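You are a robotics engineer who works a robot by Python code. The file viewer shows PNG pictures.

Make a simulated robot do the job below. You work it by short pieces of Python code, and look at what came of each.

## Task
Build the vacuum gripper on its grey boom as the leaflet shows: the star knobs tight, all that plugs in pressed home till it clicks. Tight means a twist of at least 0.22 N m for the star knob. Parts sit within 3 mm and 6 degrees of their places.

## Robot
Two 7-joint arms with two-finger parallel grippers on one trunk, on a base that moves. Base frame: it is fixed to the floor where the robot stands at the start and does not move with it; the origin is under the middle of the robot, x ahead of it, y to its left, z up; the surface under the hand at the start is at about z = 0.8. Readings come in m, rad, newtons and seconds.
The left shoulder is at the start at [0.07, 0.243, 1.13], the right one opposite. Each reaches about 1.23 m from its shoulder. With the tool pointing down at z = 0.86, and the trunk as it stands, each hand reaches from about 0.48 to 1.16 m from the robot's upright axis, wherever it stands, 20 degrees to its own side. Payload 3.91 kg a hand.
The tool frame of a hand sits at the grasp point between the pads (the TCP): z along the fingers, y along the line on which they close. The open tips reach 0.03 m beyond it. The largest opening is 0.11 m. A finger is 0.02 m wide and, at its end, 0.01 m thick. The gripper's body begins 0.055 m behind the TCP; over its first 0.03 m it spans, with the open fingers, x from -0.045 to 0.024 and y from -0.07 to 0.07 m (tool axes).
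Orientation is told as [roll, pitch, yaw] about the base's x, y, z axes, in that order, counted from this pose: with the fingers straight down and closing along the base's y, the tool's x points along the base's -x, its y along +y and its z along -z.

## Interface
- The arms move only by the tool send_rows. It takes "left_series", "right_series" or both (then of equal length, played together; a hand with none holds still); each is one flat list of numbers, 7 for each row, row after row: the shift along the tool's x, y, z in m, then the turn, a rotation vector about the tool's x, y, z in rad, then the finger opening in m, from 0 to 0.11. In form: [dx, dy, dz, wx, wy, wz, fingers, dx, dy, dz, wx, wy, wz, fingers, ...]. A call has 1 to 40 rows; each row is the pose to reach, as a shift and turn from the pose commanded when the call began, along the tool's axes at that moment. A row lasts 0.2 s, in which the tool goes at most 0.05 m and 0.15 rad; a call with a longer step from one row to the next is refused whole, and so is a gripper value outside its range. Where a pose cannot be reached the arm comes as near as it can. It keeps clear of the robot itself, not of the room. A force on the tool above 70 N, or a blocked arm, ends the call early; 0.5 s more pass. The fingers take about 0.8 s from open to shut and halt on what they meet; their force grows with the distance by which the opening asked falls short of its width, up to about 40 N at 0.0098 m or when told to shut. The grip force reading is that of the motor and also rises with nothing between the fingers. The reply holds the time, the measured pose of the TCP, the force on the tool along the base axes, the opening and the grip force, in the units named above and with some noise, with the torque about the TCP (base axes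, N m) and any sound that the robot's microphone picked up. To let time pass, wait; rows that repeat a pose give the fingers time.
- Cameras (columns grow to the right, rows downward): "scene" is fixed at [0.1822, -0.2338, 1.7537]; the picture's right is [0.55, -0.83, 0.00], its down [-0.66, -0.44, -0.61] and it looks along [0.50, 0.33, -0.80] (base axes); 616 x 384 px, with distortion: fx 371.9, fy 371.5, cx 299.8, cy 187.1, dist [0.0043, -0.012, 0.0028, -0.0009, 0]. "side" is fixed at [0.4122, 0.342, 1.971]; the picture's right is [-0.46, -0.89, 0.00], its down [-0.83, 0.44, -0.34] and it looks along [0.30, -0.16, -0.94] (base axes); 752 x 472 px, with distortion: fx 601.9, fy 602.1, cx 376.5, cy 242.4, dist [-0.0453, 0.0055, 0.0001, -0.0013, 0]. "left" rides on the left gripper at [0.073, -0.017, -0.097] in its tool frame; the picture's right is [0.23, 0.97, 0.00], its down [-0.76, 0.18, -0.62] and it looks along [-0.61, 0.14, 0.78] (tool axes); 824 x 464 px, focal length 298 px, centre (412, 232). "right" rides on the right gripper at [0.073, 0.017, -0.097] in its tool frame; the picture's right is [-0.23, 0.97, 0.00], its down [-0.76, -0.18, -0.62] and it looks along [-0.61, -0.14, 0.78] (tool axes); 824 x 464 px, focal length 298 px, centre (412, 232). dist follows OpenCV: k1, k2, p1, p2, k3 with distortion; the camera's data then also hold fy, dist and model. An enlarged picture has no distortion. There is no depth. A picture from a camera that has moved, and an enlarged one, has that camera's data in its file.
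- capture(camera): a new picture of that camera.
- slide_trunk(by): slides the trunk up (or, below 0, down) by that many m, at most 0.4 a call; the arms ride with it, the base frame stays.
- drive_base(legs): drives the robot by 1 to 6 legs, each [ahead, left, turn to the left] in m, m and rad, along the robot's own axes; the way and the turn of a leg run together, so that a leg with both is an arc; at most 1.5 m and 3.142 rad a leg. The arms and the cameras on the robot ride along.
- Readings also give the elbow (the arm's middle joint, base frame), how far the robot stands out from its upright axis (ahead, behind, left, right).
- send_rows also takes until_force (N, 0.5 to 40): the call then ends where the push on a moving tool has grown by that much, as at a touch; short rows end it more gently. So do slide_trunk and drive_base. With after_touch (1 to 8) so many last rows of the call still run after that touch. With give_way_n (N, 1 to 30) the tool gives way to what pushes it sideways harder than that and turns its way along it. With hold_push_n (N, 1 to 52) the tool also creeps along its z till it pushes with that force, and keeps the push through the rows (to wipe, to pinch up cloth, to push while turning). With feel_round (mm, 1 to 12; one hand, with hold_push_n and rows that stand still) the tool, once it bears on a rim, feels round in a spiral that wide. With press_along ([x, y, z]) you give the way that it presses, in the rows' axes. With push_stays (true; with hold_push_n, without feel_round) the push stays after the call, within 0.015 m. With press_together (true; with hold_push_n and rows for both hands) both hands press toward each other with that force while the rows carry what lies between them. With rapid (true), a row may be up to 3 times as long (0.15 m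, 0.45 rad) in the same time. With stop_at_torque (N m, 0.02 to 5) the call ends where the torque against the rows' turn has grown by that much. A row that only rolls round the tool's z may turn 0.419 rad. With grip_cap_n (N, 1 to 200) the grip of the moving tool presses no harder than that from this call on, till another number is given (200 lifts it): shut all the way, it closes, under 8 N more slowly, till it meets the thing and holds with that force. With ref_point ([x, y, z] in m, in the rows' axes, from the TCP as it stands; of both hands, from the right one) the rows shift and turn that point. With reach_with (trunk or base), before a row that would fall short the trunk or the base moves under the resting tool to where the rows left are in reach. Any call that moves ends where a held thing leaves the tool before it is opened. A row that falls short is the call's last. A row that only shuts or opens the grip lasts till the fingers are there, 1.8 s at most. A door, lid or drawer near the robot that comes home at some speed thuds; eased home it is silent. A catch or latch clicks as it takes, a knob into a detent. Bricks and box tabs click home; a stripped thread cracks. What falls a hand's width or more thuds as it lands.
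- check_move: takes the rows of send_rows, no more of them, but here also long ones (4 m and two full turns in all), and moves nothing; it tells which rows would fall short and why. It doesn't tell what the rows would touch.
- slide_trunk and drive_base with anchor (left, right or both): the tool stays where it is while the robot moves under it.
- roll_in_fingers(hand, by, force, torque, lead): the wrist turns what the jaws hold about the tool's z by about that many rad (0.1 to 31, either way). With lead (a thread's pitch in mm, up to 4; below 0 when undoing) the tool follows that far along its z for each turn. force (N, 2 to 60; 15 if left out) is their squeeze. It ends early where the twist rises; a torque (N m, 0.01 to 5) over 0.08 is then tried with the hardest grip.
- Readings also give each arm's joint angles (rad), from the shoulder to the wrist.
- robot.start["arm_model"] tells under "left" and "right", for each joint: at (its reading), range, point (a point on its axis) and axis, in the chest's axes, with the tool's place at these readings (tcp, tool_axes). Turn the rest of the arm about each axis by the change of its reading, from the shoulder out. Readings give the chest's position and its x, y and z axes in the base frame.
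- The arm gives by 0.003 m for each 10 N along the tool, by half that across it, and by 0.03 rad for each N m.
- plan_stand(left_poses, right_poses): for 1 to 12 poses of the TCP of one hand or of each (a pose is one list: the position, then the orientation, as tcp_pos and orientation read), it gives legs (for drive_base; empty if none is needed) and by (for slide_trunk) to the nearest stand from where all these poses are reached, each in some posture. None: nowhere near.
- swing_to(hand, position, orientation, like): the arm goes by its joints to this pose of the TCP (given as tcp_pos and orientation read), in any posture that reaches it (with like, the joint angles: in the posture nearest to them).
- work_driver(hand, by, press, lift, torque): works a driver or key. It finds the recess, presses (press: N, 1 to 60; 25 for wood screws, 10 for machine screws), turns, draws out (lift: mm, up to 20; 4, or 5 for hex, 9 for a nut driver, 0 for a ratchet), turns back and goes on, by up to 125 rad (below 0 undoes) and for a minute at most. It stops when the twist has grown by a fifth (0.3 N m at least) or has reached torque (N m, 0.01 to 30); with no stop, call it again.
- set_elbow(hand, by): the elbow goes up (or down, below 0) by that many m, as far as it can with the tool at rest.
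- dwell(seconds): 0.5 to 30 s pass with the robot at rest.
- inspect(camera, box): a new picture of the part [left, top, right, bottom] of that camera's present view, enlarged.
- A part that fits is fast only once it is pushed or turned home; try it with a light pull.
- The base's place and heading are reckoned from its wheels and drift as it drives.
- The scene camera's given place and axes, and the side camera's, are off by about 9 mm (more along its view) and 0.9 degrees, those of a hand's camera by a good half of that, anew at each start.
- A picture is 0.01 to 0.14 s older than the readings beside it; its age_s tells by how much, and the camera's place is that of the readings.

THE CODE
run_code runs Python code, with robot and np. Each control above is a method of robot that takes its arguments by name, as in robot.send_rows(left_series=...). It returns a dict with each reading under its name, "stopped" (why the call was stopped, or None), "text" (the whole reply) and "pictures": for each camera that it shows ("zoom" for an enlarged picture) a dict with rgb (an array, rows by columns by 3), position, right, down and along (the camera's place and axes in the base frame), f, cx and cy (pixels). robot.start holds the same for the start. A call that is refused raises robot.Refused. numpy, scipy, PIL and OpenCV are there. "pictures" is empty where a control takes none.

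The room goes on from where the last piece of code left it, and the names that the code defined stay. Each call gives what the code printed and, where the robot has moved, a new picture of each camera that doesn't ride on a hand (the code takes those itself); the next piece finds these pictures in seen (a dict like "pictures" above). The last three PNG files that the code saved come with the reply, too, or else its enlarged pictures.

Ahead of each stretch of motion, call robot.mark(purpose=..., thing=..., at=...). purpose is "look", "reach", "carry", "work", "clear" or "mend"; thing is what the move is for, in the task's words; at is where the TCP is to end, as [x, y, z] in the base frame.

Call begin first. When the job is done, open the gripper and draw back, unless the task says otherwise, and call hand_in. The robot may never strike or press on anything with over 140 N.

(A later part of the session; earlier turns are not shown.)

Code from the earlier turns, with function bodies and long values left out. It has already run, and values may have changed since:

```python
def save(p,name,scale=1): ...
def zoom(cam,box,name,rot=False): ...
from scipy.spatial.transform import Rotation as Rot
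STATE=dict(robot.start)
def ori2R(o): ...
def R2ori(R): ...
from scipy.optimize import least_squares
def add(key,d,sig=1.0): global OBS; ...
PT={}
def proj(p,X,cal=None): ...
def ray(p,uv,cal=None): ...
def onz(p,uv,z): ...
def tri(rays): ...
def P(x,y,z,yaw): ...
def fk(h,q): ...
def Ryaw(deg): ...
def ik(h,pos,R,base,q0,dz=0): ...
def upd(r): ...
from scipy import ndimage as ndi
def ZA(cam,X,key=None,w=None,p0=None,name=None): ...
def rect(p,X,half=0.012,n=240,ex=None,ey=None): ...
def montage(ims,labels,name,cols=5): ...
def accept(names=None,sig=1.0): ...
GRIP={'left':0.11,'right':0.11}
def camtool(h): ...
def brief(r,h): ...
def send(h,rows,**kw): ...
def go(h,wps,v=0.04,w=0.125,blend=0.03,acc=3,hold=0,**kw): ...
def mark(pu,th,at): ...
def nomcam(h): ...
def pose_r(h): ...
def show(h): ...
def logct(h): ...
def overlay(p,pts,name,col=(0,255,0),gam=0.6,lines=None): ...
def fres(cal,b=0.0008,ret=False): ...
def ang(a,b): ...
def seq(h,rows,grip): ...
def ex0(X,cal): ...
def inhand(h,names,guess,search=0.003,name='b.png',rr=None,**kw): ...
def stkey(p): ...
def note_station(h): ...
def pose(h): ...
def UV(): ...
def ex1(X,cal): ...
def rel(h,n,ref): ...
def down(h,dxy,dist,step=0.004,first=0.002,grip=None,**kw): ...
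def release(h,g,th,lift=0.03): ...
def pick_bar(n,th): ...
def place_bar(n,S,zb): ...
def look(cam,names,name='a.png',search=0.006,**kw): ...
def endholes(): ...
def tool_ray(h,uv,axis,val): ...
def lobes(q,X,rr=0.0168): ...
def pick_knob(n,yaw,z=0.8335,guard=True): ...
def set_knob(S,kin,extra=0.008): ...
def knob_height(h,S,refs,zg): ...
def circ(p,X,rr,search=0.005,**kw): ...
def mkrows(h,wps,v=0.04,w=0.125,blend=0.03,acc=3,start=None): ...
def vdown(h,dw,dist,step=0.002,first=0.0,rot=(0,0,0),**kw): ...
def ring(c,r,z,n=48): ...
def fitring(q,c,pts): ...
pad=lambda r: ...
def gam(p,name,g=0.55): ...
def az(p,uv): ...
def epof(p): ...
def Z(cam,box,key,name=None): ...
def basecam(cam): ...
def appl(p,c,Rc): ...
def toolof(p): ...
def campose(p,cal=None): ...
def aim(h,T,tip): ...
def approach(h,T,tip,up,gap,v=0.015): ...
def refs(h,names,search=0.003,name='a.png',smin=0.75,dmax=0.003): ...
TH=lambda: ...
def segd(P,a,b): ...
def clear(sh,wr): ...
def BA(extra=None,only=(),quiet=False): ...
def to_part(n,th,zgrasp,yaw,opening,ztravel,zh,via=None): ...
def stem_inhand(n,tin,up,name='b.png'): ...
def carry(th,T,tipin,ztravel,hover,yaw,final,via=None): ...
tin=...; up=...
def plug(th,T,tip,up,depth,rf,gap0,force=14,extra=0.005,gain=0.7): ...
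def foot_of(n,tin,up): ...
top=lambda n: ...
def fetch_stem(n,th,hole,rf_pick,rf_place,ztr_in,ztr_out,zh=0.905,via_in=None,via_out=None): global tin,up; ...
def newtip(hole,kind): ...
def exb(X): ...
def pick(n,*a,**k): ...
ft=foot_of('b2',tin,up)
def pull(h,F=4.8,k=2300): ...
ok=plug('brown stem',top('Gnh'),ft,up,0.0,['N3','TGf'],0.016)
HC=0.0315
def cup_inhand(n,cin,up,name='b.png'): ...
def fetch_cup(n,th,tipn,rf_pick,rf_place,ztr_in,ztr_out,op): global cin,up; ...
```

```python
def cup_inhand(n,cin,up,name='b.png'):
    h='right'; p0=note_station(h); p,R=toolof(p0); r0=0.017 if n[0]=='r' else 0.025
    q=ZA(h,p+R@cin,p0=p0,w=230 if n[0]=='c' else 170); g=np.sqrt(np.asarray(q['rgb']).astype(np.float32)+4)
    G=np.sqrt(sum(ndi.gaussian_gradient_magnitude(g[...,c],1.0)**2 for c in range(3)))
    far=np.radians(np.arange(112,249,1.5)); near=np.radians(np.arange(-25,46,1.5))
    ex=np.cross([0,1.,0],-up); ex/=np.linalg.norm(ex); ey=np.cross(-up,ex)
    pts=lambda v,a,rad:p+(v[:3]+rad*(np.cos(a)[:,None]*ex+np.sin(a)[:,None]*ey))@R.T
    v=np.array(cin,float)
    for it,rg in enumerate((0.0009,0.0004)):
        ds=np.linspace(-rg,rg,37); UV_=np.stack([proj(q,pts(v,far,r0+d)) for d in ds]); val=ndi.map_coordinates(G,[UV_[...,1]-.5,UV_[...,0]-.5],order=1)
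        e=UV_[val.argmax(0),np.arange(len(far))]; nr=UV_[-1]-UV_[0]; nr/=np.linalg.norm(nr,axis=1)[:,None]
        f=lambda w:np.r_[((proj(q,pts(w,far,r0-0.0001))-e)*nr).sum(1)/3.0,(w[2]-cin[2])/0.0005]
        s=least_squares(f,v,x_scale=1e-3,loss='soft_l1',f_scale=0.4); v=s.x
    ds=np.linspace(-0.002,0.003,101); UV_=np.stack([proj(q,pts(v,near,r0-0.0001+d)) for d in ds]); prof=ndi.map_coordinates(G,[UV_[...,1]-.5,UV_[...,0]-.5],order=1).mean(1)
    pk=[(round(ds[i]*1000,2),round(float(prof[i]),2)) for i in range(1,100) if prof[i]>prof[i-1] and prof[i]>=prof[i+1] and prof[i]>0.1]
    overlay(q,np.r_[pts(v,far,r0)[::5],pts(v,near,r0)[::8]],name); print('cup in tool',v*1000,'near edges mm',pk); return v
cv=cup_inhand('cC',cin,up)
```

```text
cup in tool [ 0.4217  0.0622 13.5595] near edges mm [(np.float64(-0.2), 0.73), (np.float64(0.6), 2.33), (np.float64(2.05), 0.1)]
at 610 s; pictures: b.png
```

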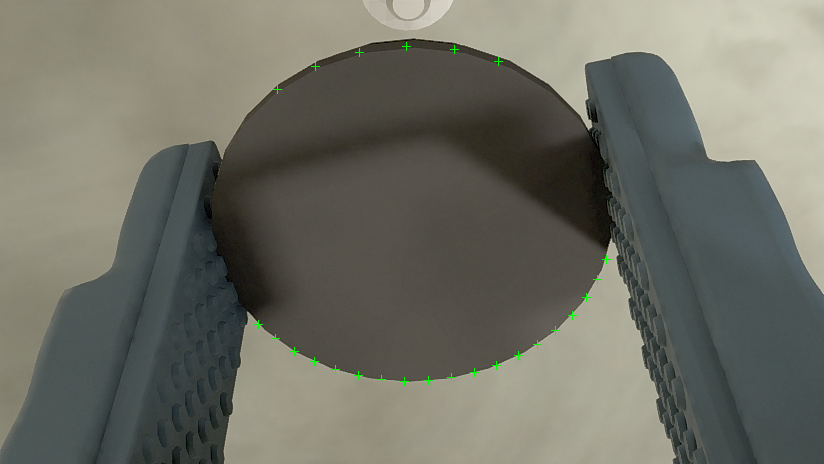

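```python
cv=np.array([0.00025,0.00006,0.0139])
tipf=lambda n:(lambda:PT[n])
ok=plug('black cup',tipf('TWf'),cv-HC*up,up,0.009,['N1','TWn'],0.003,force=13); print(ok)
cup_inhand('cC',cv,up)
if ok: pull('right',4.3)
ZA('scene',PT['TWf'],name='c.png');
```

```text
target - tip (mm) [ -0.34   0.08 -39.07]
right t 610.7 pos [0.8562, 0.3137, 0.9896] ori [ 0.11  0.   80.44] F [-0.5, -0.1, -0.5] T [0.03, 0.05, 0.02] w 0.0485 gf 40.2 stop None
  > right joints allow a turn about the tool's z of: [3.491, -2.443]
  > stops so far: 2
N1 [0.7437 0.3326 0.9156] d [0.1 0.3 0. ] r 4.85 s 1.25
TWn out
used ['N1']
target - tip (mm) [ 0.33  0.39 -2.65]
right t 612.7 pos [0.8558, 0.3127, 0.9766] ori [-0.11  0.11 80.39] F [2.7, -0.9, 10.3] T [0.01, -0.01, 0.06] w 0.0485 gf 39.8 stop None
  > right joints allow a turn about the tool's z of: [3.491, -2.443]
  > heard: snap
  > stops so far: 2
N1 [0.7434 0.3324 0.9155] d [-0.3  0.1  0. ] r 4.83 s 1.26
TWn out
used ['N1']
target - tip (mm) [0.31 0.03 0.63]
True
cup in tool [ 0.0919 -0.0015 13.9167] near edges mm [(np.float64(-0.05), 0.71), (np.float64(0.7), 2.6), (np.float64(2.3), 0.16), (np.float64(2.8), 0.16), (np.float64(2.95), 0.16)]
right t 613.8 pos [0.8558, 0.3127, 0.9767] ori [-0.11  0.11 80.39] F [2.5, -1.0, -3.5] T [-0.03, -0.07, 0.01] w 0.0485 gf 39.9 stop None
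  > right joints allow a turn about the tool's z of: [3.491, -2.443]
  > stops so far: 2
at 614 s; pictures: scene, side, a.png, b.png, c.png
```

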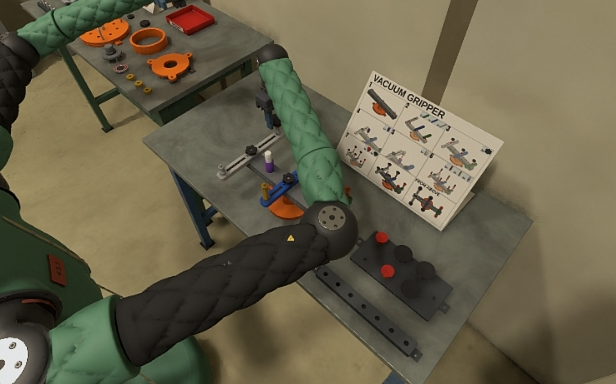

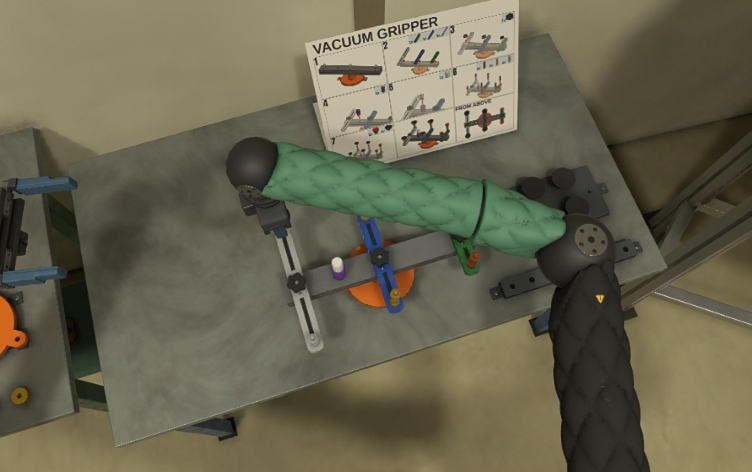

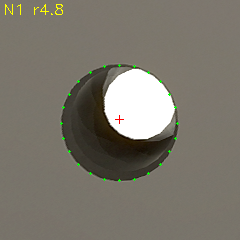

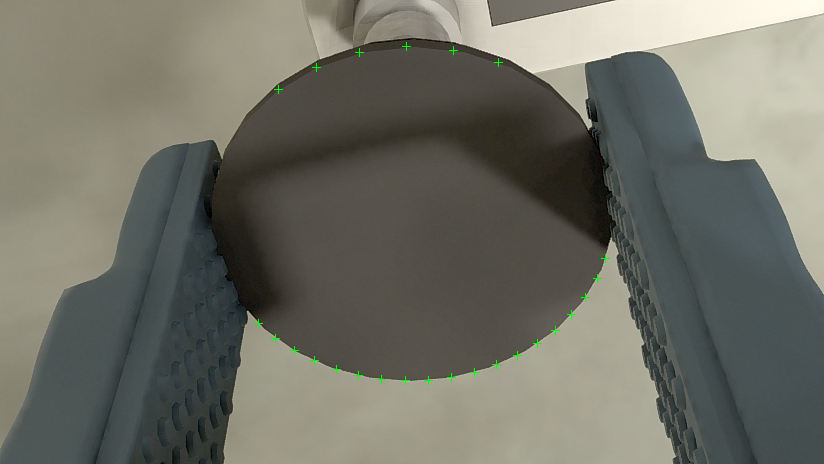

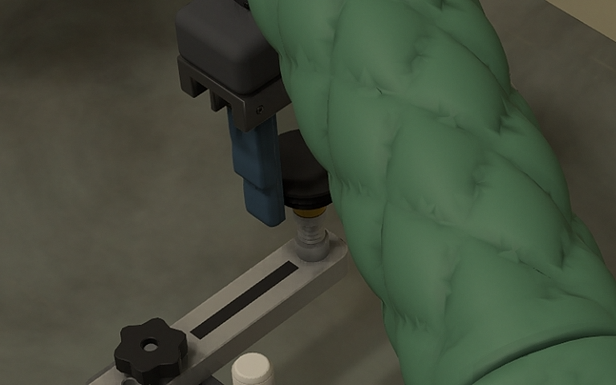

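```python
HC=0.031
release('right',0.066,'black cup')
print(fetch_cup('cA','black cup','TWn',['r1','r2','cB','cD'],['N1'],1.04,1.04,0.062))
```

```text
right t 615.2 pos [0.8562, 0.3112, 0.9769] ori [ 0.    0.   80.39] F [0.0, -0.2, -0.2] T [-0.01, 0.02, -0.01] w 0.0665 gf 0.1 stop None
  > right joints allow a turn about the tool's z of: [3.491, -2.443]
  > stops so far: 2
right t 619.6 pos [0.7241, -0.1911, 0.8899] ori [-0.11 -0.11 79.81] F [0.0, -0.3, -0.3] T [0.0, 0.02, 0.0] w 0.0665 gf 0.0 stop None
  > right joints allow a turn about the tool's z of: [4.014, -1.92]
  > stops so far: 2
elbow [0.2292, -0.3137, 1.0749]
cA [ 0.7257 -0.1915  0.8382] d [0.7 0.8 0. ] r 24.94 s 0.89
r1 [ 0.7376 -0.1224  0.8381] d [0.8 0.9 0. ] r 16.95 s 1.12
r2 [ 0.6567 -0.1796  0.8382] d [0.6 0.8 0. ] r 16.93 s 1.19
cB [ 0.7138 -0.2605  0.8382] d [0.5 0.7 0. ] r 24.89 s 0.51
cD out
used ['cA', 'r1', 'r2', 'cB']
right t 620.6 pos [0.7276, -0.1924, 0.8511] ori [ 0.06  0.   80.5 ] F [0.2, -0.6, 0.8] T [0.03, 0.02, -0.04] w 0.0622 gf 0.1 stop None
  > right joints allow a turn about the tool's z of: [4.014, -1.92]
  > stops so far: 2
cA [ 0.7255 -0.1929  0.8382] d [ 0.4 -0.6  0. ] r 25.0 s 0.95
r1 [ 0.7374 -0.124   0.8381] d [ 0.5 -0.8  0. ] r 16.64 s 0.59
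r2 [ 0.6568 -0.1808  0.8382] d [ 0.7 -0.4  0. ] r 16.87 s 1.23
cB [ 0.7139 -0.2613  0.8382] d [ 0.7 -0.1  0. ] r 24.79 s 0.4
cD out
part in tool [ 0.6272  0.3298 13.7484]
right t 622.0 pos [0.7268, -0.1921, 0.8515] ori [ 0.23 -0.06 80.56] F [0.0, 0.1, 0.9] T [0.03, -0.02, 0.0] w 0.0486 gf 39.8 stop None
  > right joints allow a turn about the tool's z of: [4.014, -1.92]
  > stops so far: 2
cA tool mm [ 0.3659  0.1553 13.7488] 0.02500894008900415 0.7267789421953981
cup in tool [-0.1376  0.0138 13.8368] near edges mm [(np.float64(0.2), 0.25), (np.float64(1.05), 0.43), (np.float64(2.35), 0.14)]
right t 627.1 pos [0.6351, 0.3499, 1.023] ori [-0.11 -0.11 79.98] F [0.2, 0.0, 0.0] T [-0.01, -0.01, 0.0] w 0.0486 gf 40.0 stop None
  > right joints allow a turn about the tool's z of: [3.84, -2.793]
  > stops so far: 2
elbow [0.4796, -0.1217, 1.1441]
right pose [0.6341 0.3505 1.0229] [-0.18 -0.05 79.96]
cup in tool [ 0.0671  0.0484 13.6676] near edges mm [(np.float64(0.05), 0.73), (np.float64(0.85), 2.39), (np.float64(2.25), 0.1)]
TWn [0.6329 0.3499 0.941 ] d [ 0.3 -1.   0. ] r 2.79 s 1.17
N1 [0.744  0.3315 0.9156] d [ 0.5 -0.9  0. ] r 4.4 s 0.79
used ['TWn', 'N1']
True
at 627 s; pictures: scene, side, b.png, a.png, c.png
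```

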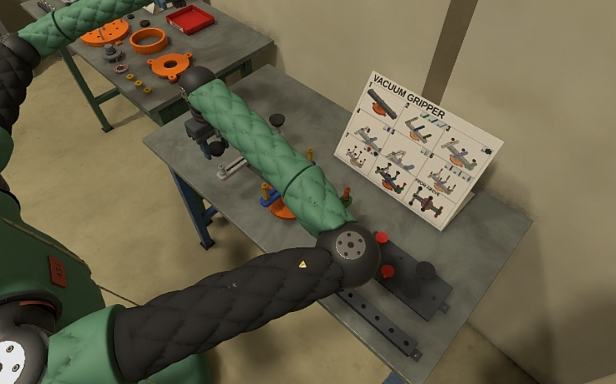

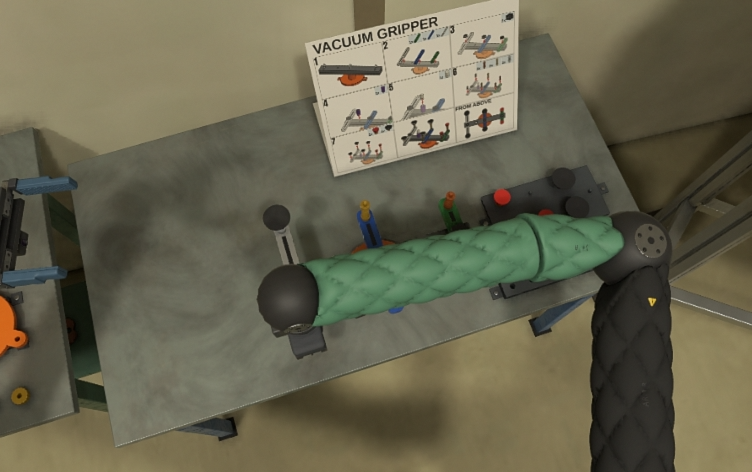

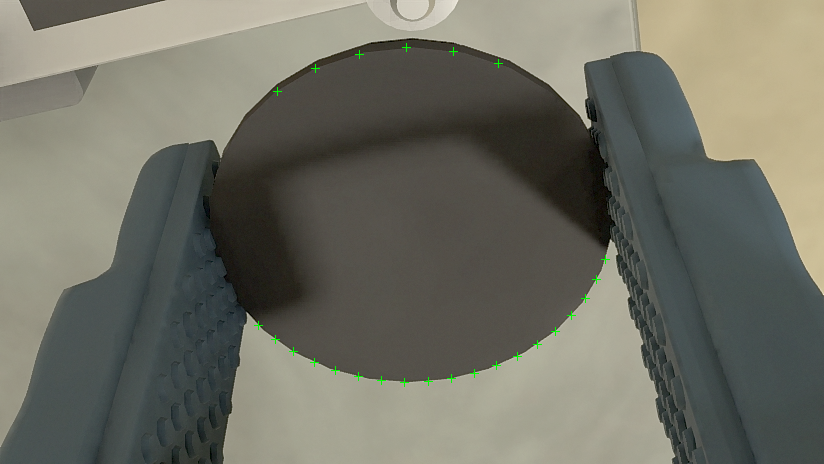

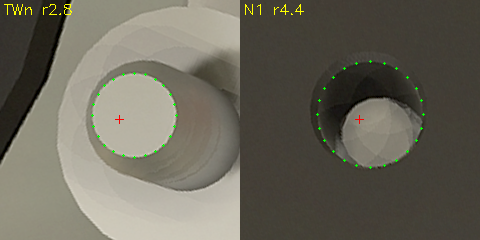

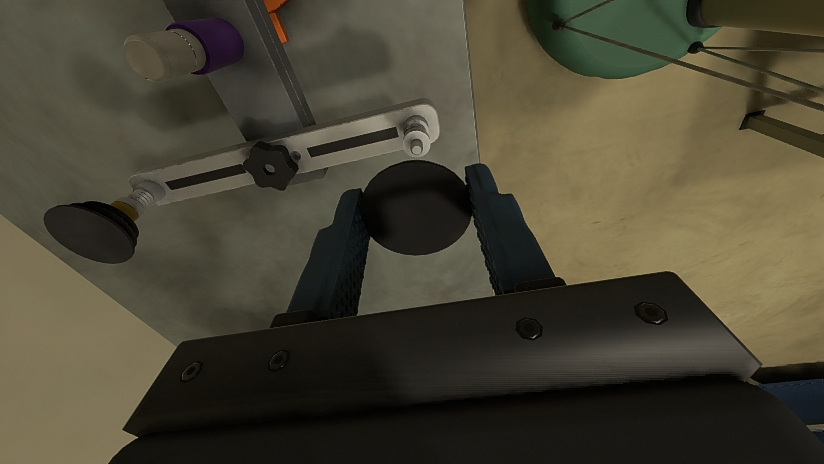

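```python
def seat_cup(n,th,tipn,rf):
    cv=cup_inhand(n,cin,up)
    ok=plug(th,tipf(tipn),cv-HC*up,up,0.009,rf,0.003,force=13); print('snap',ok)
    cup_inhand(n,cv,up)
    if ok: pull('right',4.5)
    return ok
seat_cup('cA','black cup','TWn',['N1']); ZA('scene',PT['TWn'],name='c.png');
```

```text
cup in tool [ 0.0727  0.046  13.6659] near edges mm [(np.float64(0.05), 0.72), (np.float64(0.85), 2.32)]
target - tip (mm) [ -1.44  -0.58 -37.1 ]
right t 628.2 pos [0.6325, 0.3493, 0.9895] ori [ 0.11  0.34 79.98] F [0.7, -0.6, -0.6] T [-0.02, 0.03, 0.0] w 0.0486 gf 40.2 stop None
  > right joints allow a turn about the tool's z of: [2.967, -2.793]
  > stops so far: 2
N1 [0.744  0.3312 0.9156] d [ 0.4 -1.1  0. ] r 4.42 s 0.77
used ['N1']
target - tip (mm) [ 1.02  0.49 -4.03]
right t 630.9 pos [0.6333, 0.3497, 0.9765] ori [ 0.11  0.23 80.04] F [-1.7, -1.2, 1.5] T [0.04, -0.04, 0.0] w 0.0486 gf 40.4 stop stopped in row 10 (right hand): the force on the tool changed by as much as was asked; the commanded pose now lies on the row's line, as far along as the tool got
  > right joints allow a turn about the tool's z of: [2.967, -2.793]
  > heard: snap
  > stops so far: 2
  > stopped in row 10 (right hand): the force on the tool changed by as much as was asked; the commanded pose now lies on the row's line, as far along as the tool got
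N1 [0.7441 0.3324 0.9157] d [0.5 0.2 0. ] r 4.41 s 0.77
used ['N1']
target - tip (mm) [ 0.12 -0.08 -0.22]
snap True
cup in tool [-0.0337  0.0391 13.7036] near edges mm [(np.float64(0.2), 0.71), (np.float64(0.95), 1.99), (np.float64(1.85), 0.2), (np.float64(2.3), 0.27)]
right t 631.9 pos [0.6333, 0.3497, 0.9765] ori [ 0.11  0.4  79.98] F [-1.9, -0.4, -6.8] T [0.02, -0.11, -0.02] w 0.0486 gf 40.0 stop None
  > right joints allow a turn about the tool's z of: [2.967, -2.793]
  > stops so far: 2
at 632 s; pictures: scene, side, a.png, b.png, c.png
```

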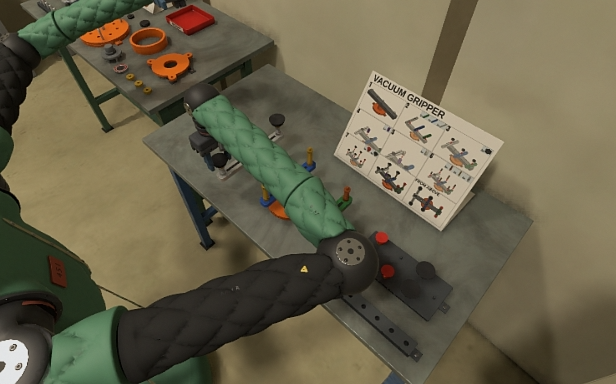

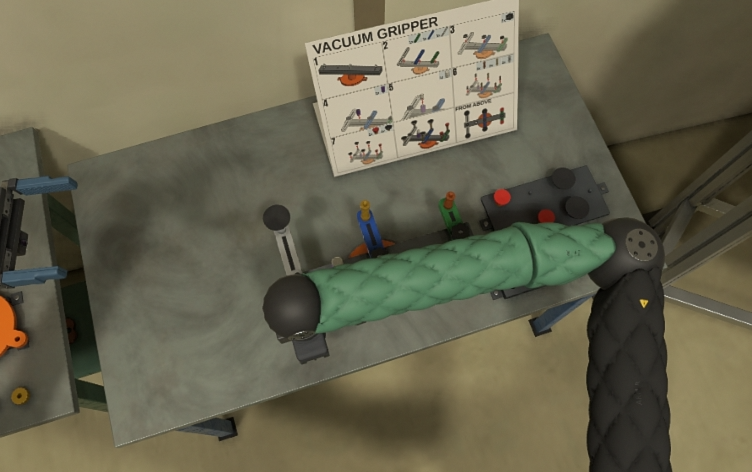

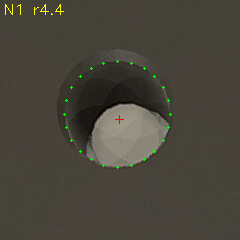

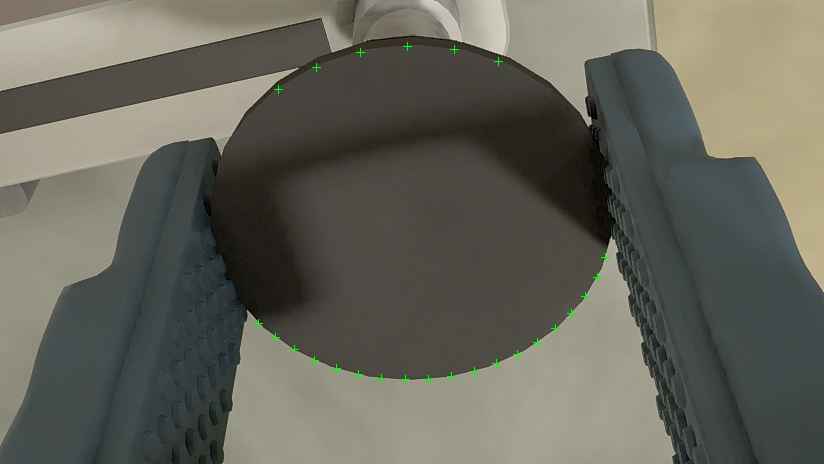

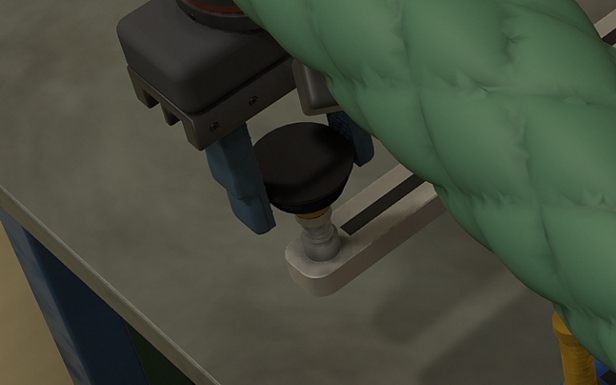

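```python
release('right',0.064,'black cup')
print(fetch_cup('cD','black cup','TBf',['r1','r2','cB'],['N2','TBn'],1.04,1.04,0.059))
```

```text
right t 633.2 pos [0.6328, 0.3498, 0.9766] ori [ 0.11  0.34 80.04] F [0.6, 0.8, -0.4] T [0.01, -0.01, 0.0] w 0.0645 gf 0.1 stop None
  > right joints allow a turn about the tool's z of: [2.967, -2.793]
  > stops so far: 2
right t 638.4 pos [0.6503, -0.2484, 0.885] ori [ 0.11 -0.46 80.62] F [-0.4, -0.9, 0.6] T [-0.01, 0.03, -0.01] w 0.0633 gf 0.1 stop None
  > right joints allow a turn about the tool's z of: [4.014, -1.745]
  > stops so far: 2
elbow [0.1509, -0.34, 1.074]
cD [ 0.6444 -0.2494  0.8382] d [ 0.1 -0.1  0. ] r 24.67 s 0.83
r1 [ 0.7348 -0.1231  0.8381] d [-2.  0.  0.] r 16.5 s 0.12
r2 [ 0.6562 -0.1811  0.8382] d [ 0.1 -0.7  0. ] r 16.78 s 1.19
cB [ 0.7128 -0.261   0.8382] d [-0.5  0.1  0. ] r 24.59 s 0.79
used ['cD', 'r2', 'cB']
right t 639.3 pos [0.6453, -0.2522, 0.8527] ori [ 0.11  0.23 80.16] F [0.0, -0.6, 0.5] T [0.01, 0.0, 0.0] w 0.0595 gf 0.0 stop None
  > right joints allow a turn about the tool's z of: [4.014, -1.745]
  > stops so far: 2
cD [ 0.6442 -0.2502  0.8382] d [-0.1 -0.9  0. ] r 25.01 s 0.87
r1 [ 0.7387 -0.1224  0.8381] d [1.8 0.8 0. ] r 17.45 s 0.16
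r2 [ 0.6561 -0.181   0.8381] d [-0.  -0.7  0. ] r 16.85 s 0.63
cB [ 0.7132 -0.2616  0.8382] d [-0.1 -0.5  0. ] r 24.87 s 0.83
part in tool [-0.6306 -0.4442 14.3031]
right t 640.7 pos [0.6451, -0.2509, 0.8538] ori [ 0.11  0.11 80.16] F [-0.6, 0.4, 0.1] T [0.0, 0.02, 0.05] w 0.0483 gf 40.2 stop None
  > right joints allow a turn about the tool's z of: [4.014, -1.745]
  > stops so far: 2
cD tool mm [ 0.5128  0.0997 14.3047] 0.024844424306831814 0.7019786240517747
cup in tool [-0.2662 -0.0126 14.8332] near edges mm [(np.float64(0.0), 0.29), (np.float64(0.85), 0.64), (np.float64(1.1), 0.32), (np.float64(2.1), 0.12)]
right t 645.5 pos [0.8054, 0.1599, 1.0539] ori [-0.06  0.   79.98] F [-0.7, -0.2, -1.0] T [0.02, 0.03, -0.02] w 0.0483 gf 40.1 stop None
  > right joints allow a turn about the tool's z of: [3.491, -2.269]
  > stops so far: 2
elbow [0.4369, -0.1733, 1.1409]
right pose [0.8036 0.1605 1.0533] [-0.04  0.08 79.89]
cup in tool [-0.0303  0.0225 14.6511] near edges mm [(np.float64(-0.1), 0.71), (np.float64(0.75), 2.32), (np.float64(1.7), 0.18), (np.float64(2.55), 0.13)]
TBf [0.8037 0.1594 0.9713] d [-0.1 -0.1  0. ] r 2.78 s 0.93
N2 [0.7166 0.1746 0.9156] d [-0. -0.  0.] r 4.86 s 1.23
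TBn [0.6304 0.1897 0.9712] d [0.1 0.2 0. ] r 2.79 s 1.39
used ['TBf', 'N2', 'TBn']
True
at 646 s; pictures: scene, side, b.png, a.png, c.png
```

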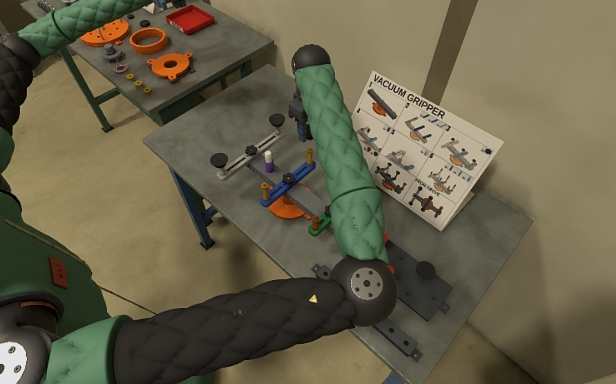

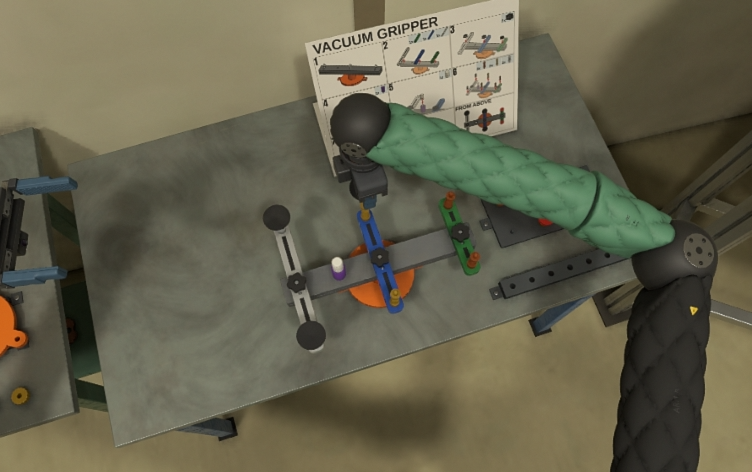

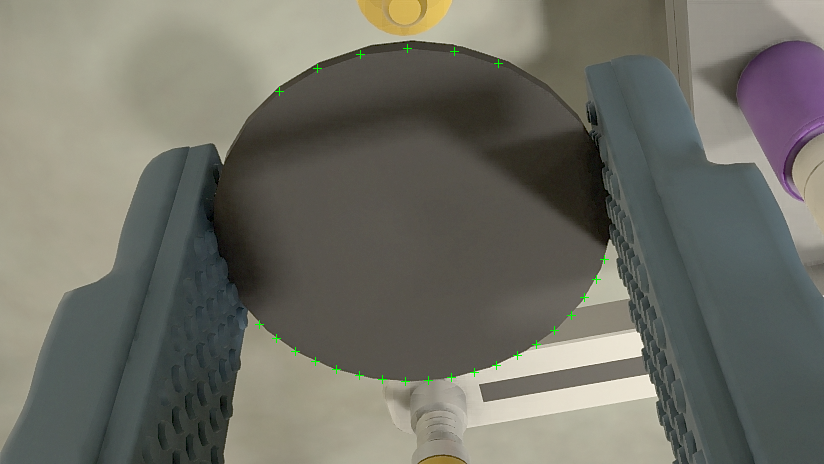

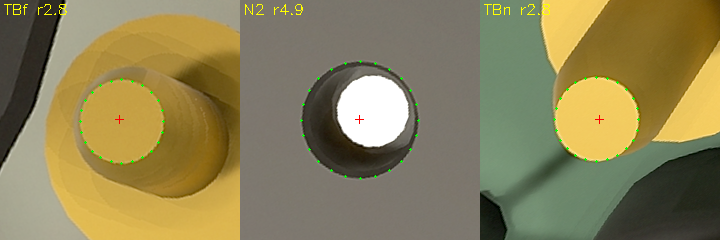

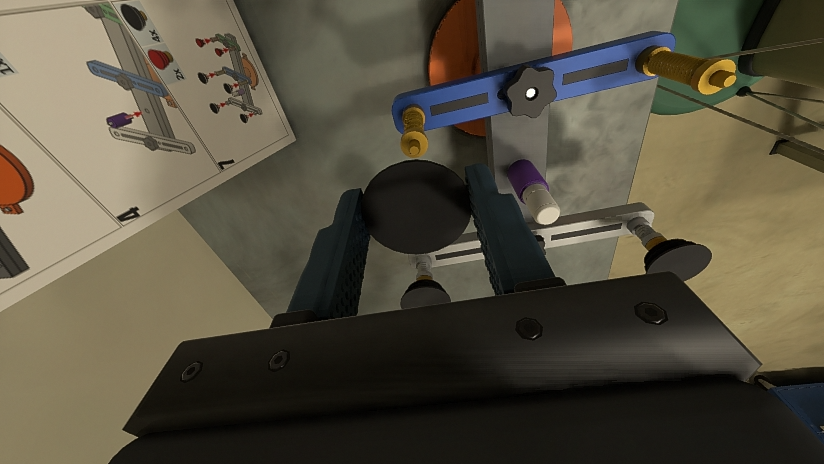

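```python
seat_cup('cD','black cup','TBf',['N2','TBn']); ZA('left',PT['TBf'],name='c.png');
```

```text
cup in tool [-0.0236  0.0237 14.6447] near edges mm [(np.float64(-0.1), 0.71), (np.float64(0.75), 2.3), (np.float64(1.7), 0.17), (np.float64(2.55), 0.14), (np.float64(2.9), 0.14)]
target - tip (mm) [  0.    -0.96 -36.5 ]
right t 647.4 pos [0.8051, 0.1594, 1.0202] ori [-0.06  0.   79.98] F [-0.5, -0.1, 0.0] T [0.0, -0.01, -0.01] w 0.0483 gf 39.9 stop None
  > right joints allow a turn about the tool's z of: [3.491, -2.269]
  > stops so far: 2
N2 [0.7161 0.1757 0.9156] d [-0.6  1.1  0. ] r 4.88 s 1.21
TBn [0.6295 0.1908 0.9713] d [-0.9  1.1  0. ] r 2.8 s 1.3
used ['N2', 'TBn']
target - tip (mm) [ 0.01  0.11 -3.2 ]
right t 649.6 pos [0.8059, 0.1589, 1.0082] ori [ 0.29  0.11 79.98] F [-1.8, -0.6, 11.1] T [-0.06, 0.21, 0.01] w 0.0483 gf 40.5 stop None
  > right joints allow a turn about the tool's z of: [3.491, -2.269]
  > heard: snap
  > stops so far: 2
N2 [0.7171 0.1749 0.9156] d [0.5 0.3 0. ] r 4.88 s 1.19
TBn [0.6305 0.1901 0.9713] d [0.1 0.5 0. ] r 2.8 s 1.21
used ['N2', 'TBn']
target - tip (mm) [-0.01  0.44 -0.7 ]
snap True
cup in tool [-0.0913  0.0186 14.7779] near edges mm [(np.float64(-0.15), 0.67), (np.float64(0.65), 2.36), (np.float64(2.0), 0.12), (np.float64(2.4), 0.12), (np.float64(2.5), 0.13)]
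right t 650.7 pos [0.806, 0.1589, 1.0082] ori [ 0.4   0.11 79.98] F [-2.5, -1.2, -3.0] T [-0.01, 0.15, -0.01] w 0.0483 gf 40.3 stop None
  > right joints allow a turn about the tool's z of: [3.491, -2.269]
  > stops so far: 2
at 651 s; pictures: scene, side, a.png, b.png, c.png
```

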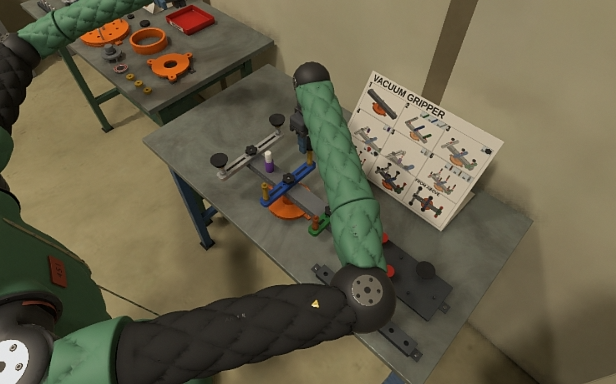

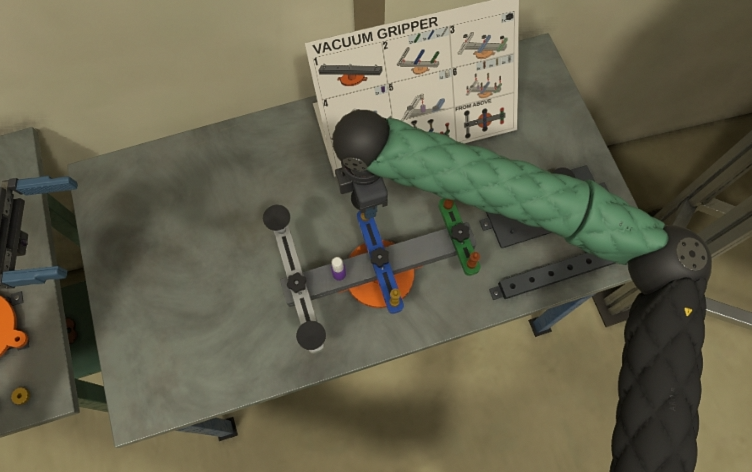

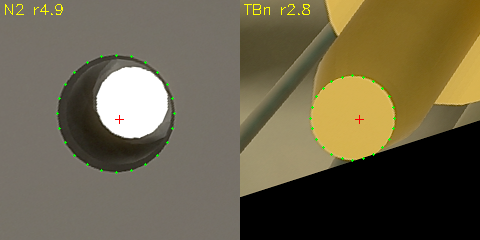

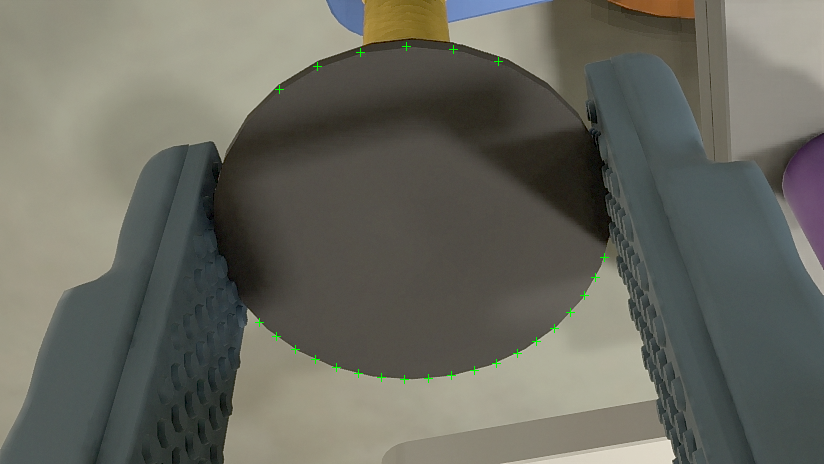

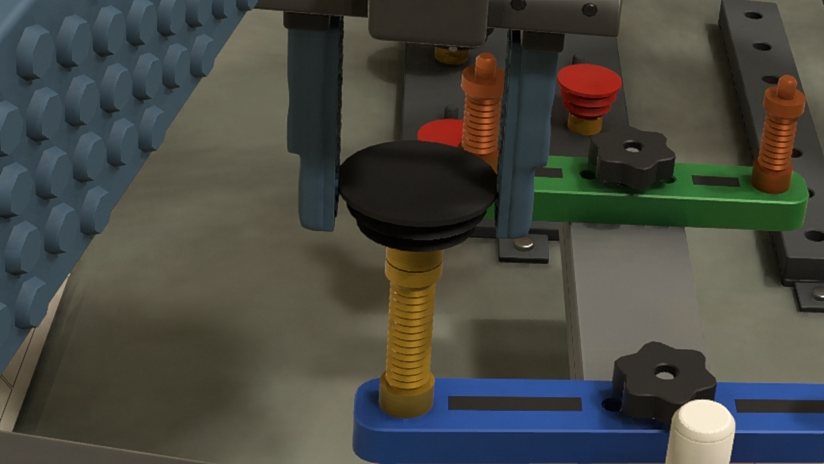

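```python
release('right',0.066,'black cup')
print(fetch_cup('cB','black cup','TBn',['r1','r2'],['N2'],1.062,1.035,0.062))
```

```text
right t 651.5 pos [0.8062, 0.159, 1.0099] ori [ 0.4   0.23 80.04] F [-1.2, -0.2, 0.1] T [-0.01, -0.01, -0.01] w 0.0664 gf 0.0 stop None
  > right joints allow a turn about the tool's z of: [3.491, -2.269]
  > stops so far: 2
right t 655.3 pos [0.7185, -0.2623, 0.8879] ori [-0.29  0.23 80.1 ] F [0.2, 0.3, 0.0] T [-0.01, -0.03, -0.01] w 0.0664 gf 0.0 stop None
  > right joints allow a turn about the tool's z of: [4.189, -1.745]
  > stops so far: 2
elbow [0.2116, -0.3247, 1.0753]
cB [ 0.7135 -0.2606  0.8382] d [0.3 0.5 0. ] r 24.97 s 0.96
r1 [ 0.7346 -0.1243  0.8381] d [-2.2 -1.1  0. ] r 16.5 s 0.13
r2 [ 0.6571 -0.1807  0.8381] d [ 1.  -0.3  0. ] r 17.46 s 0.43
used ['cB']
right t 656.2 pos [0.7142, -0.2619, 0.8511] ori [ 0.11 -0.11 80.67] F [-0.3, 0.3, 0.4] T [0.0, -0.02, 0.02] w 0.0621 gf 0.0 stop None
  > right joints allow a turn about the tool's z of: [4.189, -1.745]
  > stops so far: 2
cB [ 0.7133 -0.2616  0.8382] d [-0.  -0.5  0. ] r 25.09 s 1.0
r1 [ 0.7391 -0.1233  0.8381] d [ 2.3 -0.1  0. ] r 17.27 s 0.17
r2 [ 0.6554 -0.1817  0.8381] d [-0.7 -1.4  0. ] r 16.53 s 0.42
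part in tool [-0.4547 -0.5837 13.7414]
right t 657.6 pos [0.7145, -0.2615, 0.8511] ori [-0.11 -0.46 80.56] F [-0.3, 1.1, 0.6] T [0.01, 0.04, 0.0] w 0.0485 gf 40.3 stop None
  > right joints allow a turn about the tool's z of: [4.189, -1.745]
  > stops so far: 2
cB tool mm [-0.3227 -0.0705 13.7437] 0.024978666011604745 0.7094488920804822
cup in tool [-0.4984 -0.14   13.6133] near edges mm [(np.float64(0.3), 0.23), (np.float64(1.15), 0.66), (np.float64(1.5), 0.38)]
right t 661.6 pos [0.6314, 0.1889, 1.0541] ori [ 0.11 -0.06 79.93] F [0.7, 0.2, -0.5] T [-0.02, 0.0, 0.01] w 0.0485 gf 40.2 stop None
  > right joints allow a turn about the tool's z of: [3.316, -2.618]
  > stops so far: 2
elbow [0.3764, -0.2322, 1.1446]
right pose [0.6301 0.1896 1.0539] [ 0.14 -0.   79.91]
cup in tool [-0.4098 -0.1239 13.5138] near edges mm [(np.float64(0.2), 0.68), (np.float64(1.0), 1.78), (np.float64(1.3), 1.49), (np.float64(2.65), 0.14)]
TBn [0.6297 0.1892 0.9714] d [-0.7 -0.5  0. ] r 2.78 s 1.08
N2 [0.716  0.1742 0.9156] d [-0.7 -0.4  0. ] r 4.38 s 0.77
used ['TBn', 'N2']
True
at 662 s; pictures: scene, side, b.png, a.png, c.png
```

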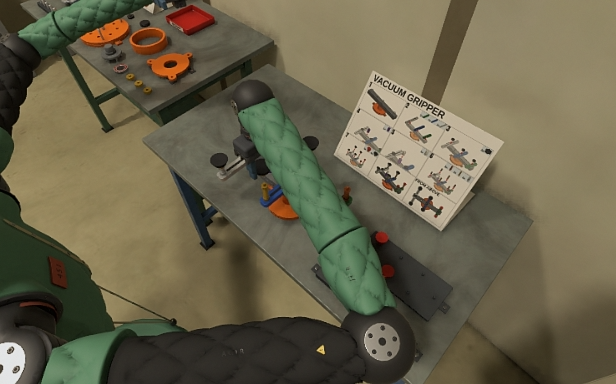

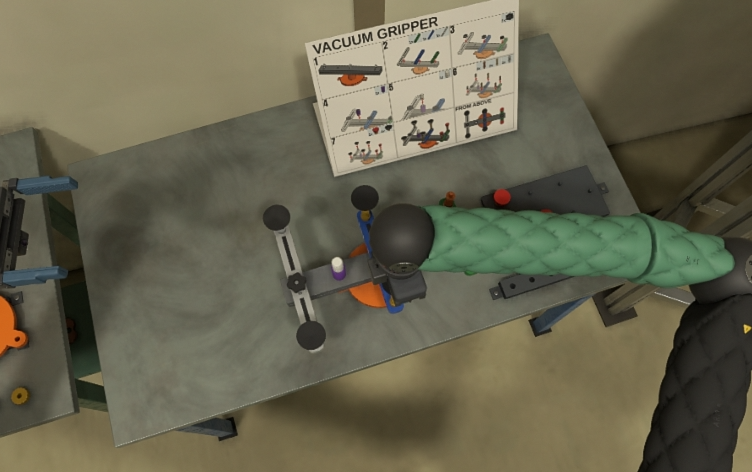

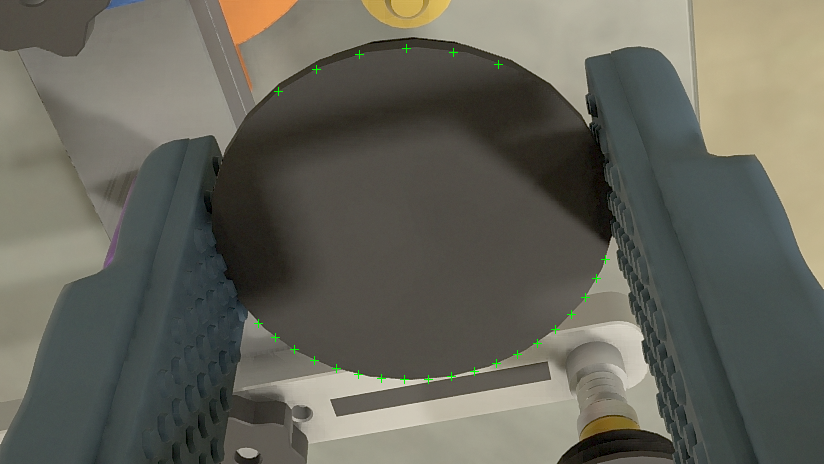

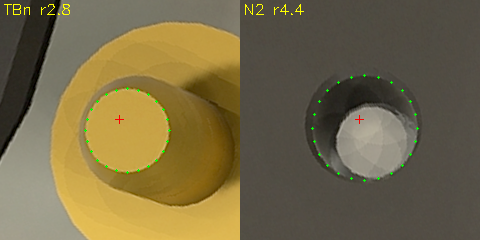

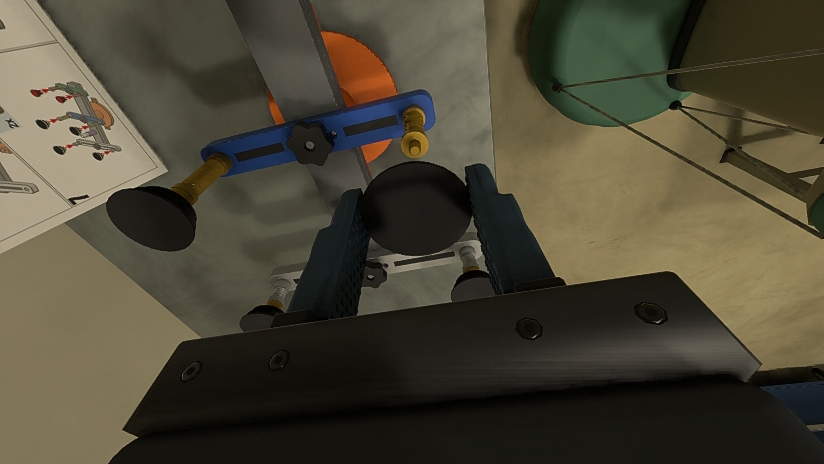

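```python
seat_cup('cB','black cup','TBn',['N2']); ZA('left',PT['TBn'],name='c.png');
```

```text
cup in tool [-0.4094 -0.1243 13.5122] near edges mm [(np.float64(0.2), 0.69), (np.float64(1.0), 1.82), (np.float64(1.3), 1.53), (np.float64(2.7), 0.14)]
target - tip (mm) [ -0.33  -0.45 -38.34]
right t 662.8 pos [0.6326, 0.188, 1.0186] ori [-0.29 -0.23 80.1 ] F [0.1, 0.4, 0.1] T [0.01, -0.04, -0.02] w 0.0485 gf 39.5 stop None
  > right joints allow a turn about the tool's z of: [3.316, -2.618]
  > stops so far: 2
N2 [0.7173 0.1747 0.9156] d [0.7 0.1 0. ] r 4.4 s 0.81
used ['N2']
target - tip (mm) [-0.57 -0.01 -2.96]
right t 665.5 pos [0.6318, 0.1888, 1.0065] ori [ 0.34 -0.17 80.1 ] F [-2.0, -0.8, 1.5] T [0.0, 0.06, 0.03] w 0.0485 gf 40.3 stop stopped in row 9 (right hand): the force on the tool changed by as much as was asked; the commanded pose now lies on the row's line, as far along as the tool got
  > right joints allow a turn about the tool's z of: [3.316, -2.618]
  > heard: snap
  > stops so far: 2
  > stopped in row 9 (right hand): the force on the tool changed by as much as was asked; the commanded pose now lies on the row's line, as far along as the tool got
N2 [0.7168 0.1753 0.9156] d [0.2 0.7 0. ] r 4.39 s 0.81
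used ['N2']
target - tip (mm) [-0.02 -0.11  0.24]
snap True
cup in tool [-0.3378 -0.1188 13.4528] near edges mm [(np.float64(0.1), 0.74), (np.float64(1.0), 1.91), (np.float64(1.9), 0.26), (np.float64(2.25), 0.29)]
right t 666.6 pos [0.6316, 0.1888, 1.0065] ori [ 0.23 -0.11 80.1 ] F [-2.4, -2.3, -5.3] T [0.07, 0.25, -0.01] w 0.0485 gf 39.9 stop None
  > right joints allow a turn about the tool's z of: [3.316, -2.618]
  > stops so far: 2
at 667 s; pictures: scene, side, a.png, b.png, c.png
```

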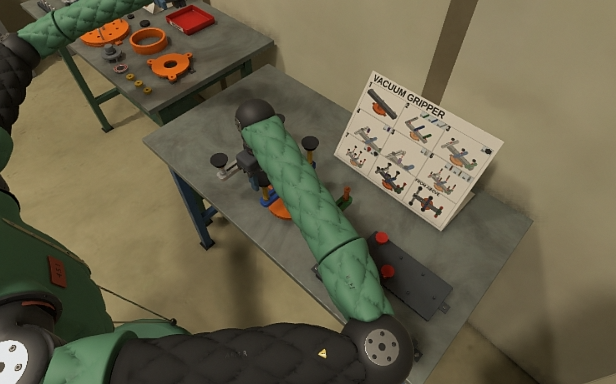

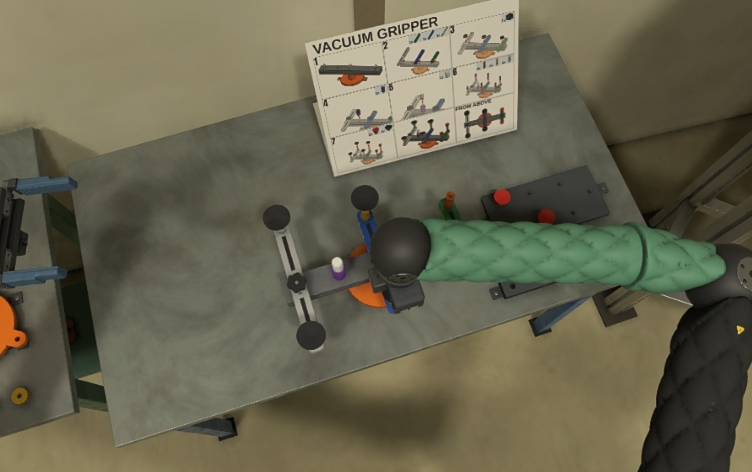

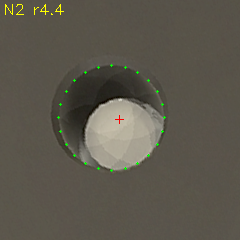

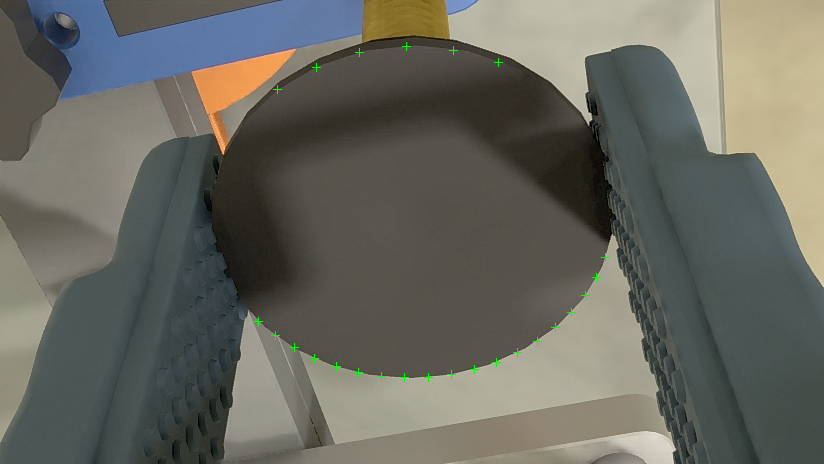

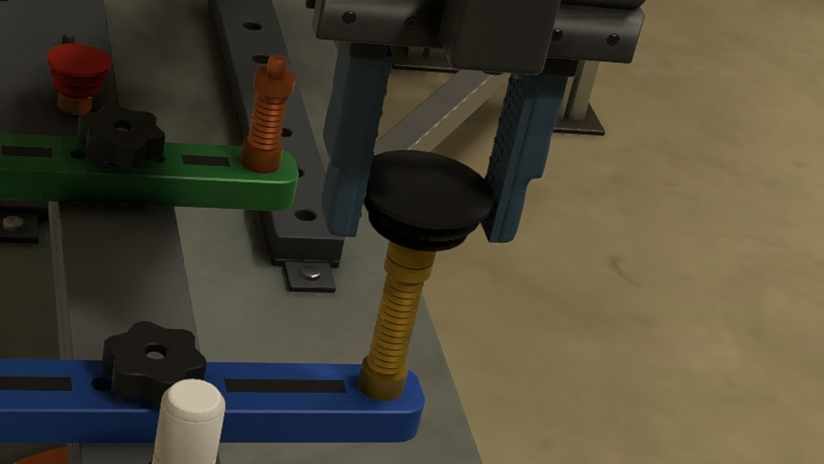

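```python
def to_part(n,th,zgrasp,yaw,opening,ztravel,zh,via=None):
    p,R=pose('right'); tg=np.r_[PT[n][:2],zh]; mark('reach',th,np.r_[PT[n][:2],zgrasp])
    wps=[(np.r_[p[:2],max(ztravel,p[2]+0.045)],None,None),(np.r_[tg[:2],ztravel-0.04],Ryaw(yaw),opening),(tg,None,opening)]
    r=go('right',wps,blend=0.035,hold=1,v=0.045); print('elbow',STATE['right_elbow']); return not r['stopped']
release('right',0.066,'black cup')
print(fetch_cup('r1','red cup','TGf',['r2'],['N3','TGn'],1.062,1.02,0.046))
```

```text
right t 667.6 pos [0.6321, 0.1886, 1.0061] ori [ 0.34 -0.11 80.1 ] F [0.3, 0.2, -0.5] T [-0.03, 0.0, 0.04] w 0.0665 gf 0.0 stop None
  > right joints allow a turn about the tool's z of: [3.316, -2.618]
  > stops so far: 2
right t 670.8 pos [0.741, -0.123, 0.8903] ori [-0.29 -0.17 80.33] F [-0.3, 0.1, -0.9] T [0.06, 0.01, 0.0] w 0.0505 gf 0.1 stop None
  > right joints allow a turn about the tool's z of: [4.014, -1.92]
  > stops so far: 2
elbow [0.2615, -0.3024, 1.0684]
r1 [ 0.7365 -0.1227  0.8381] d [-0.3  0.5  0. ] r 16.94 s 1.08
r2 out
used ['r1']
right t 671.9 pos [0.7369, -0.1252, 0.8529] ori [-0.29  0.   80.27] F [0.1, -0.2, -0.7] T [0.0, -0.01, -0.01] w 0.0456 gf 0.1 stop None
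  > right joints allow a turn about the tool's z of: [4.014, -1.92]
  > stops so far: 2
r1 [ 0.7358 -0.1246  0.8381] d [-1.1 -1.4  0. ] r 16.91 s 1.09
r2 out
part in tool [-0.7457 -0.1869 14.9385]
right t 673.5 pos [0.7379, -0.1243, 0.8527] ori [-0.17  0.11 80.27] F [-0.9, 0.4, -0.3] T [0.02, 0.03, 0.02] w 0.0322 gf 40.3 stop None
  > right joints allow a turn about the tool's z of: [4.014, -1.92]
  > stops so far: 2
r1 tool mm [-0.0918 -0.0877 14.9386] 0.016968093781386834 0.9615426882563496
cup in tool [ 0.34    0.0128 14.2924] near edges mm [(np.float64(0.0), 0.51), (np.float64(1.0), 0.74), (np.float64(1.3), 0.41), (np.float64(2.05), 0.37), (np.float64(2.3), 0.45), (np.float64(2.85), 0.34)]
right t 675.9 pos [0.7528, 0.0049, 1.0405] ori [ 0.06 -0.17 80.33] F [0.0, 0.0, -0.4] T [0.01, -0.01, 0.02] w 0.0322 gf 40.5 stop None
  > right joints allow a turn about the tool's z of: [3.665, -2.094]
  > stops so far: 2
elbow [0.3351, -0.2656, 1.1315]
right pose [0.7522 0.0059 1.0403] [ 0.09 -0.2  80.27]
cup in tool [ 0.4693  0.0486 14.1289] near edges mm [(np.float64(-0.05), 0.31), (np.float64(0.95), 0.84), (np.float64(2.0), 0.38), (np.float64(2.2), 0.4), (np.float64(2.75), 0.4)]
TGf [0.7524 0.007  0.9553] d [0.  0.5 0. ] r 2.8 s 0.9
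N3 [0.6896 0.0173 0.9157] d [-0.2  0.4  0. ] r 4.88 s 1.2
TGn [0.6275 0.0276 0.9552] d [-0.5  0.5  0. ] r 2.8 s 1.38
used ['TGf', 'N3', 'TGn']
True
at 676 s; pictures: scene, side, b.png, a.png, c.png
```

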